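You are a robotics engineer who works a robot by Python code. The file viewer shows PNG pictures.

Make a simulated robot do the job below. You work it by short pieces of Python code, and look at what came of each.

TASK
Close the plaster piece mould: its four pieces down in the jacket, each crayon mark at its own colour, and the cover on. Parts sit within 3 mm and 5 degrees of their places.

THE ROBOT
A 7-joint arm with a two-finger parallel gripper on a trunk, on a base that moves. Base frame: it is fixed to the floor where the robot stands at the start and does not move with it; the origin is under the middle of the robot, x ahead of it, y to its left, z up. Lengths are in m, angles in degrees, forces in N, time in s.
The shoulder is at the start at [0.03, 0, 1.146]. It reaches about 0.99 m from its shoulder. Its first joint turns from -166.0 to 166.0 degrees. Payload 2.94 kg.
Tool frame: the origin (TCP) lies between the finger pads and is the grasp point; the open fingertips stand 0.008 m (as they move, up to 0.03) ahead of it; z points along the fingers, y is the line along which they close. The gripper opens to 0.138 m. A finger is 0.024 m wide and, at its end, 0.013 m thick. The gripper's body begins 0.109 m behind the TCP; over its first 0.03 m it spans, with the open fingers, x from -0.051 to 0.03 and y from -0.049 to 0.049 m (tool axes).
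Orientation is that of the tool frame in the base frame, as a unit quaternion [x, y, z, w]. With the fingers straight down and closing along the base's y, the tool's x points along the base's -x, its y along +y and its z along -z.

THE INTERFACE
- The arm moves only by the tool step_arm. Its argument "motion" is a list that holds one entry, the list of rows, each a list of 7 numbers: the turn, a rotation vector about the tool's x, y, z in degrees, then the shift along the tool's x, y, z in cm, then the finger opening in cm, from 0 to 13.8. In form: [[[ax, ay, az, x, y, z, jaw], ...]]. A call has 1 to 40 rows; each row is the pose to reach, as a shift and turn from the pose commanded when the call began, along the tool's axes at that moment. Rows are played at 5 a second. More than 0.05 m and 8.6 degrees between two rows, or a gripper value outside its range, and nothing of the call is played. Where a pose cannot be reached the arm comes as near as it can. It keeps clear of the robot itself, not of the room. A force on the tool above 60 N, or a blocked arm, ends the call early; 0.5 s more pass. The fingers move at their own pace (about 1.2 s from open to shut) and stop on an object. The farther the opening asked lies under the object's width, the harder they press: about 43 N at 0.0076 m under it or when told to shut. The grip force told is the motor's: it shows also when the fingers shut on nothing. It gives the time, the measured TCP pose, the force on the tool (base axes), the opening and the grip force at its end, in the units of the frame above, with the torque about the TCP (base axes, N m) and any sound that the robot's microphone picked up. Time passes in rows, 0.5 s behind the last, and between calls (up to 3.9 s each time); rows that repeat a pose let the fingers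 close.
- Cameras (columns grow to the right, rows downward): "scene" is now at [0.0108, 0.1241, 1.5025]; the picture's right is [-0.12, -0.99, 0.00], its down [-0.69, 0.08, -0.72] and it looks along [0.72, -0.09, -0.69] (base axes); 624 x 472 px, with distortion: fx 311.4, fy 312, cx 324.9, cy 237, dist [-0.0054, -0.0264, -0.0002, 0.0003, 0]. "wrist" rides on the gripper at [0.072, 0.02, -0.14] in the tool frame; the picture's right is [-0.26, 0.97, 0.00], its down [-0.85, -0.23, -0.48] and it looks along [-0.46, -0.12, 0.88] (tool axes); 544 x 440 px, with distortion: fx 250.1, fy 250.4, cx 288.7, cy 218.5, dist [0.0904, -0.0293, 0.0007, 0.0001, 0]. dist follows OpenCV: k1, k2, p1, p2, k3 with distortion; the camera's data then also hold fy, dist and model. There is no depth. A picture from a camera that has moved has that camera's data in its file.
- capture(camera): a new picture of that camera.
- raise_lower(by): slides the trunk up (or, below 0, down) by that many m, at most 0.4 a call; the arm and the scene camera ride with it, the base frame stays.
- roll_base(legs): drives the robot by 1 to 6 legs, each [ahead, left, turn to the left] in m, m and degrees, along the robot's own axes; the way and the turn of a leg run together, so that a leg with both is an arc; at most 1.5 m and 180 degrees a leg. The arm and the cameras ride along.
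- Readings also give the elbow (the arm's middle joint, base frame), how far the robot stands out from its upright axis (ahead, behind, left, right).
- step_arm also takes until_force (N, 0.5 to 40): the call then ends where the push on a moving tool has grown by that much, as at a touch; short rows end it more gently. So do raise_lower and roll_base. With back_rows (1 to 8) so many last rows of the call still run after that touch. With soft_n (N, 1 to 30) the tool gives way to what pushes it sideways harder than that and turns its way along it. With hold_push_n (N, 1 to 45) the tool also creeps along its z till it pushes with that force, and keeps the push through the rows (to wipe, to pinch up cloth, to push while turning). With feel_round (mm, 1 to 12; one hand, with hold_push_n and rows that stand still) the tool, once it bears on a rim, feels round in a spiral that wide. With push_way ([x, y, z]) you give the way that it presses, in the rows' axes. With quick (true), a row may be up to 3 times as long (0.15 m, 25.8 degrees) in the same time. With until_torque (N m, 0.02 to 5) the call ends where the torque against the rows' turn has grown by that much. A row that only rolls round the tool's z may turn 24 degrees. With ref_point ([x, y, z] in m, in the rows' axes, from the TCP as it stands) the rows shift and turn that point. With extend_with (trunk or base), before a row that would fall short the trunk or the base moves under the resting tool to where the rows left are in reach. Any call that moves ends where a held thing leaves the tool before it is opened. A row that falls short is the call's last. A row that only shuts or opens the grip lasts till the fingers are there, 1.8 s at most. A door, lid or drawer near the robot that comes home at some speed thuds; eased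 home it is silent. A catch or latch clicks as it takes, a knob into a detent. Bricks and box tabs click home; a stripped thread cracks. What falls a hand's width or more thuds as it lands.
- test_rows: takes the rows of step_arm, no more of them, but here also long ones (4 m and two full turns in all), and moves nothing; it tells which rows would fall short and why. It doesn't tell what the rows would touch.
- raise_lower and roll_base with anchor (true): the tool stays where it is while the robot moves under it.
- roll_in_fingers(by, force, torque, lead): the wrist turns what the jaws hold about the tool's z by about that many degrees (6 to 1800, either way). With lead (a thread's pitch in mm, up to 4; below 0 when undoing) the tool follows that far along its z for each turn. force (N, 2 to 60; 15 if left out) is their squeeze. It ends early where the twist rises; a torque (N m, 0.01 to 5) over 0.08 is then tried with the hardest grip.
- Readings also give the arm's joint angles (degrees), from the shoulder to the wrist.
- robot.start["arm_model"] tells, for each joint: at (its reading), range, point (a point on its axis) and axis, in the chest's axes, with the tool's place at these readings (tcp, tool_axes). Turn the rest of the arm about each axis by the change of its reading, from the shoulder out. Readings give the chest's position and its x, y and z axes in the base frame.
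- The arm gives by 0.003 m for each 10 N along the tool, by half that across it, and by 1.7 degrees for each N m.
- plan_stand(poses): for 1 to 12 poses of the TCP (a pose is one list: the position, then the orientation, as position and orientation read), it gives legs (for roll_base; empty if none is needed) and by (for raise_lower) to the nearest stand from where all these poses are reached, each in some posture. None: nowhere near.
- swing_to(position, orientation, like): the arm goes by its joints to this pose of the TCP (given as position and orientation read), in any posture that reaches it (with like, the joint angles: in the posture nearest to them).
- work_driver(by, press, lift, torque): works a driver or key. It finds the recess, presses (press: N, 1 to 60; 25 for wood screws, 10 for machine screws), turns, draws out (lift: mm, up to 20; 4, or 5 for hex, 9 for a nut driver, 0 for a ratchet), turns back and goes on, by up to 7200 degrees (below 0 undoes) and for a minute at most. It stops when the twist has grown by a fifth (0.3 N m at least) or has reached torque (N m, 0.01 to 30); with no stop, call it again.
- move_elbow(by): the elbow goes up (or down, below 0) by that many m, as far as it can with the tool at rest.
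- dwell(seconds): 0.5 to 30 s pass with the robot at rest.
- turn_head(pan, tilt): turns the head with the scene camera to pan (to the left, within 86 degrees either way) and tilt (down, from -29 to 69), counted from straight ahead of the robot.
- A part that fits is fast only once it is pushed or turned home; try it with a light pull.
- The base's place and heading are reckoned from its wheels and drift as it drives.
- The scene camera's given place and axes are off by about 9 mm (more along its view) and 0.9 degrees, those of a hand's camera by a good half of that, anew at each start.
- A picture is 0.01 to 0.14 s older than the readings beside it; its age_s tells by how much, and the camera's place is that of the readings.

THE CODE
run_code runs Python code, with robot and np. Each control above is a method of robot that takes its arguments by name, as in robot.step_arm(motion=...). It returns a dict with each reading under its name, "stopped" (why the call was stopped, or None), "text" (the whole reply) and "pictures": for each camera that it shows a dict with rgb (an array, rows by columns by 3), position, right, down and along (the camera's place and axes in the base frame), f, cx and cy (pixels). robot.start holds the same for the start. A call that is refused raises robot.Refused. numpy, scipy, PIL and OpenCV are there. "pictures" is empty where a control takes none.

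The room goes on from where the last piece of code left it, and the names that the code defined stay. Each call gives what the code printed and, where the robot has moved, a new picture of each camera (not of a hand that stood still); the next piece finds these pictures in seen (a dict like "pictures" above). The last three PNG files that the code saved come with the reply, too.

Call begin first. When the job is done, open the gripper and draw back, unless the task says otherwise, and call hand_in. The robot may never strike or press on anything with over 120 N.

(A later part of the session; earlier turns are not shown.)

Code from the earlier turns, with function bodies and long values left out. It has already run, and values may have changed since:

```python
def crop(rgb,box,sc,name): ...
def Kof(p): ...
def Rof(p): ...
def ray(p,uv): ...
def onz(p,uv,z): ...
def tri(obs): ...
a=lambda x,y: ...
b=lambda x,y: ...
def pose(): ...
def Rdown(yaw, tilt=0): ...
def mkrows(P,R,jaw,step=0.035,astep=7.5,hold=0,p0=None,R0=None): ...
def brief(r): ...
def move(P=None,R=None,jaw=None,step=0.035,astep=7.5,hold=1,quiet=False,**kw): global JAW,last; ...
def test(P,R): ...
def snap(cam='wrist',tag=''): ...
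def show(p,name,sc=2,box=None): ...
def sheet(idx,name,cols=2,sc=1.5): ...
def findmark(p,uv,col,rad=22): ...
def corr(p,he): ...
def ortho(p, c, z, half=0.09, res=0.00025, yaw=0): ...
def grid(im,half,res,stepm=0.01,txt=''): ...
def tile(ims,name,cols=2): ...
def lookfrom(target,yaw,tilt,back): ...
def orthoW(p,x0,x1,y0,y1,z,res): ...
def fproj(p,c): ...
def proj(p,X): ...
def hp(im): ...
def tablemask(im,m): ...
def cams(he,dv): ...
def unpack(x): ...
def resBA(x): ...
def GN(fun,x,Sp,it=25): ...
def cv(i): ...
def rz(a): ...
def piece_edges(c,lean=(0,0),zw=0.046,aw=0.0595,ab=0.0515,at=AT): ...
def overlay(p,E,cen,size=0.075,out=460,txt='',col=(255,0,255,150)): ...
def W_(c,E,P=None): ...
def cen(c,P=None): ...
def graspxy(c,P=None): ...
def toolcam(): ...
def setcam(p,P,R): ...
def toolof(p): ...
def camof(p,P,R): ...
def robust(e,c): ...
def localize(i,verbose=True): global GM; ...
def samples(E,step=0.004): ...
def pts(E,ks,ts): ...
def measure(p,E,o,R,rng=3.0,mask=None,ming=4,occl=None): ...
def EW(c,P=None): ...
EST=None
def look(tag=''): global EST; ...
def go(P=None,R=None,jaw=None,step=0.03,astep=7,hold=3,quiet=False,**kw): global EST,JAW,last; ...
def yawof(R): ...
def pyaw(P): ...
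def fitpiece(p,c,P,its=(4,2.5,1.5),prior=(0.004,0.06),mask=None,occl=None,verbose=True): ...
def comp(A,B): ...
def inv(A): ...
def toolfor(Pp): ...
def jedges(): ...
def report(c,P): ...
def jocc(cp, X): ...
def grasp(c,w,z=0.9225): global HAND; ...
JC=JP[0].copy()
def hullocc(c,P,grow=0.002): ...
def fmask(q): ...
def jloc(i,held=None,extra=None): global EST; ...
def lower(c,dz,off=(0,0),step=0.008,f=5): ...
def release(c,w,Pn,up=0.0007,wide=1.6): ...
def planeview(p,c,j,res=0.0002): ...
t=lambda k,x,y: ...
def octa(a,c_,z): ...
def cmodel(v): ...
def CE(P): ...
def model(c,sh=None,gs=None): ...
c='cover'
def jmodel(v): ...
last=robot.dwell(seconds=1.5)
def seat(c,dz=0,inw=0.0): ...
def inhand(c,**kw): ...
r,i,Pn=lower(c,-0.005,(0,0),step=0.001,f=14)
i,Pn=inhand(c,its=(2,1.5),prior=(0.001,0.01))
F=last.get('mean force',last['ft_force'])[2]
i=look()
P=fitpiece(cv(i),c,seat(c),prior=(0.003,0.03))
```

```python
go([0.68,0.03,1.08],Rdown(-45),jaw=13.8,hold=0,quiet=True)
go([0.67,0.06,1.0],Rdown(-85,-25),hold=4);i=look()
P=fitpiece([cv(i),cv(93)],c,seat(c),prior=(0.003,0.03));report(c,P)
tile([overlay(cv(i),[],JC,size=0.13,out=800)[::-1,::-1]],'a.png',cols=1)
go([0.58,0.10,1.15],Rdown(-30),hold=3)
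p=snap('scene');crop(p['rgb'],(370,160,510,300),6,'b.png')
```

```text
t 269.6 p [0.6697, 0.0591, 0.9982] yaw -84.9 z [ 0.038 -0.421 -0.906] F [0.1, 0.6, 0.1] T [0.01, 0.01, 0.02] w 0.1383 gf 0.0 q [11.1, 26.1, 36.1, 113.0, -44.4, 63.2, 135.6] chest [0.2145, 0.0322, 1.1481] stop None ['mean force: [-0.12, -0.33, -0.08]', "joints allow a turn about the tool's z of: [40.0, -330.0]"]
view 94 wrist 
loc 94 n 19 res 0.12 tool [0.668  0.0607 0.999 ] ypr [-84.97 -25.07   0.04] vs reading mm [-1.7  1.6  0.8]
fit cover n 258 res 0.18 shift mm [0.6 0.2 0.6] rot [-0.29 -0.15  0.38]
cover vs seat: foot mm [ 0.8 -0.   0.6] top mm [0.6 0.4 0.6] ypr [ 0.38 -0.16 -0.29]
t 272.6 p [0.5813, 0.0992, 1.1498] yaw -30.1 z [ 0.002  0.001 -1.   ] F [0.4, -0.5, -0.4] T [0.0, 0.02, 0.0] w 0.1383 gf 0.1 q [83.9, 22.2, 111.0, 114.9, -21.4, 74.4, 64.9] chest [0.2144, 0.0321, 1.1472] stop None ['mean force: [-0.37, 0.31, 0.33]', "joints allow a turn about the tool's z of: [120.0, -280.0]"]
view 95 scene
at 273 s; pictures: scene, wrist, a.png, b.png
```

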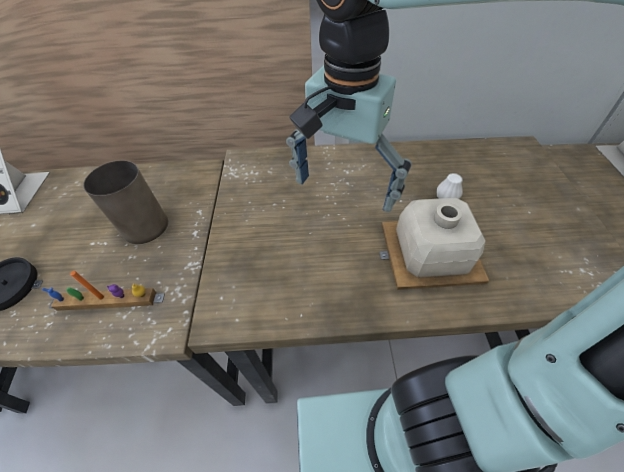

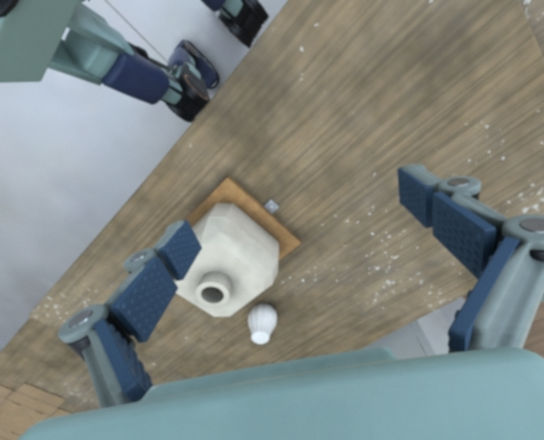

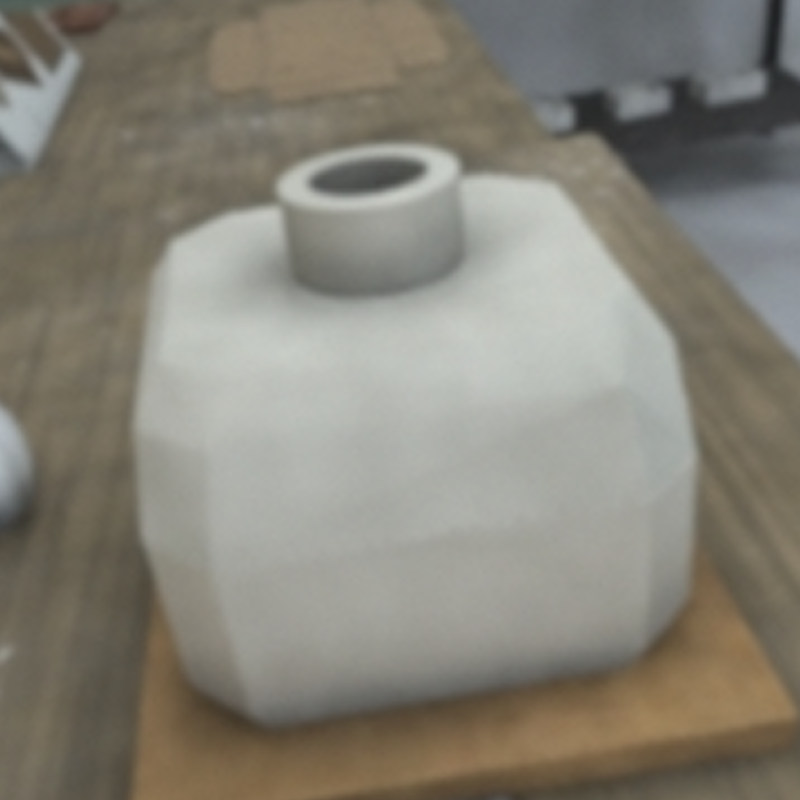

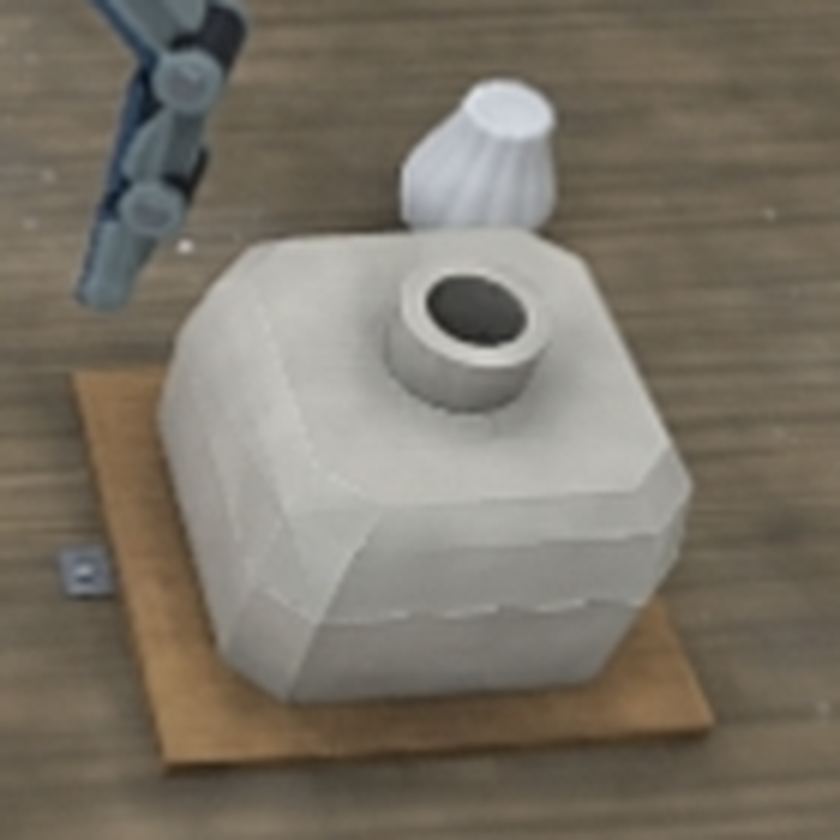

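Request:
hand_in()

```text
Handed in.
```

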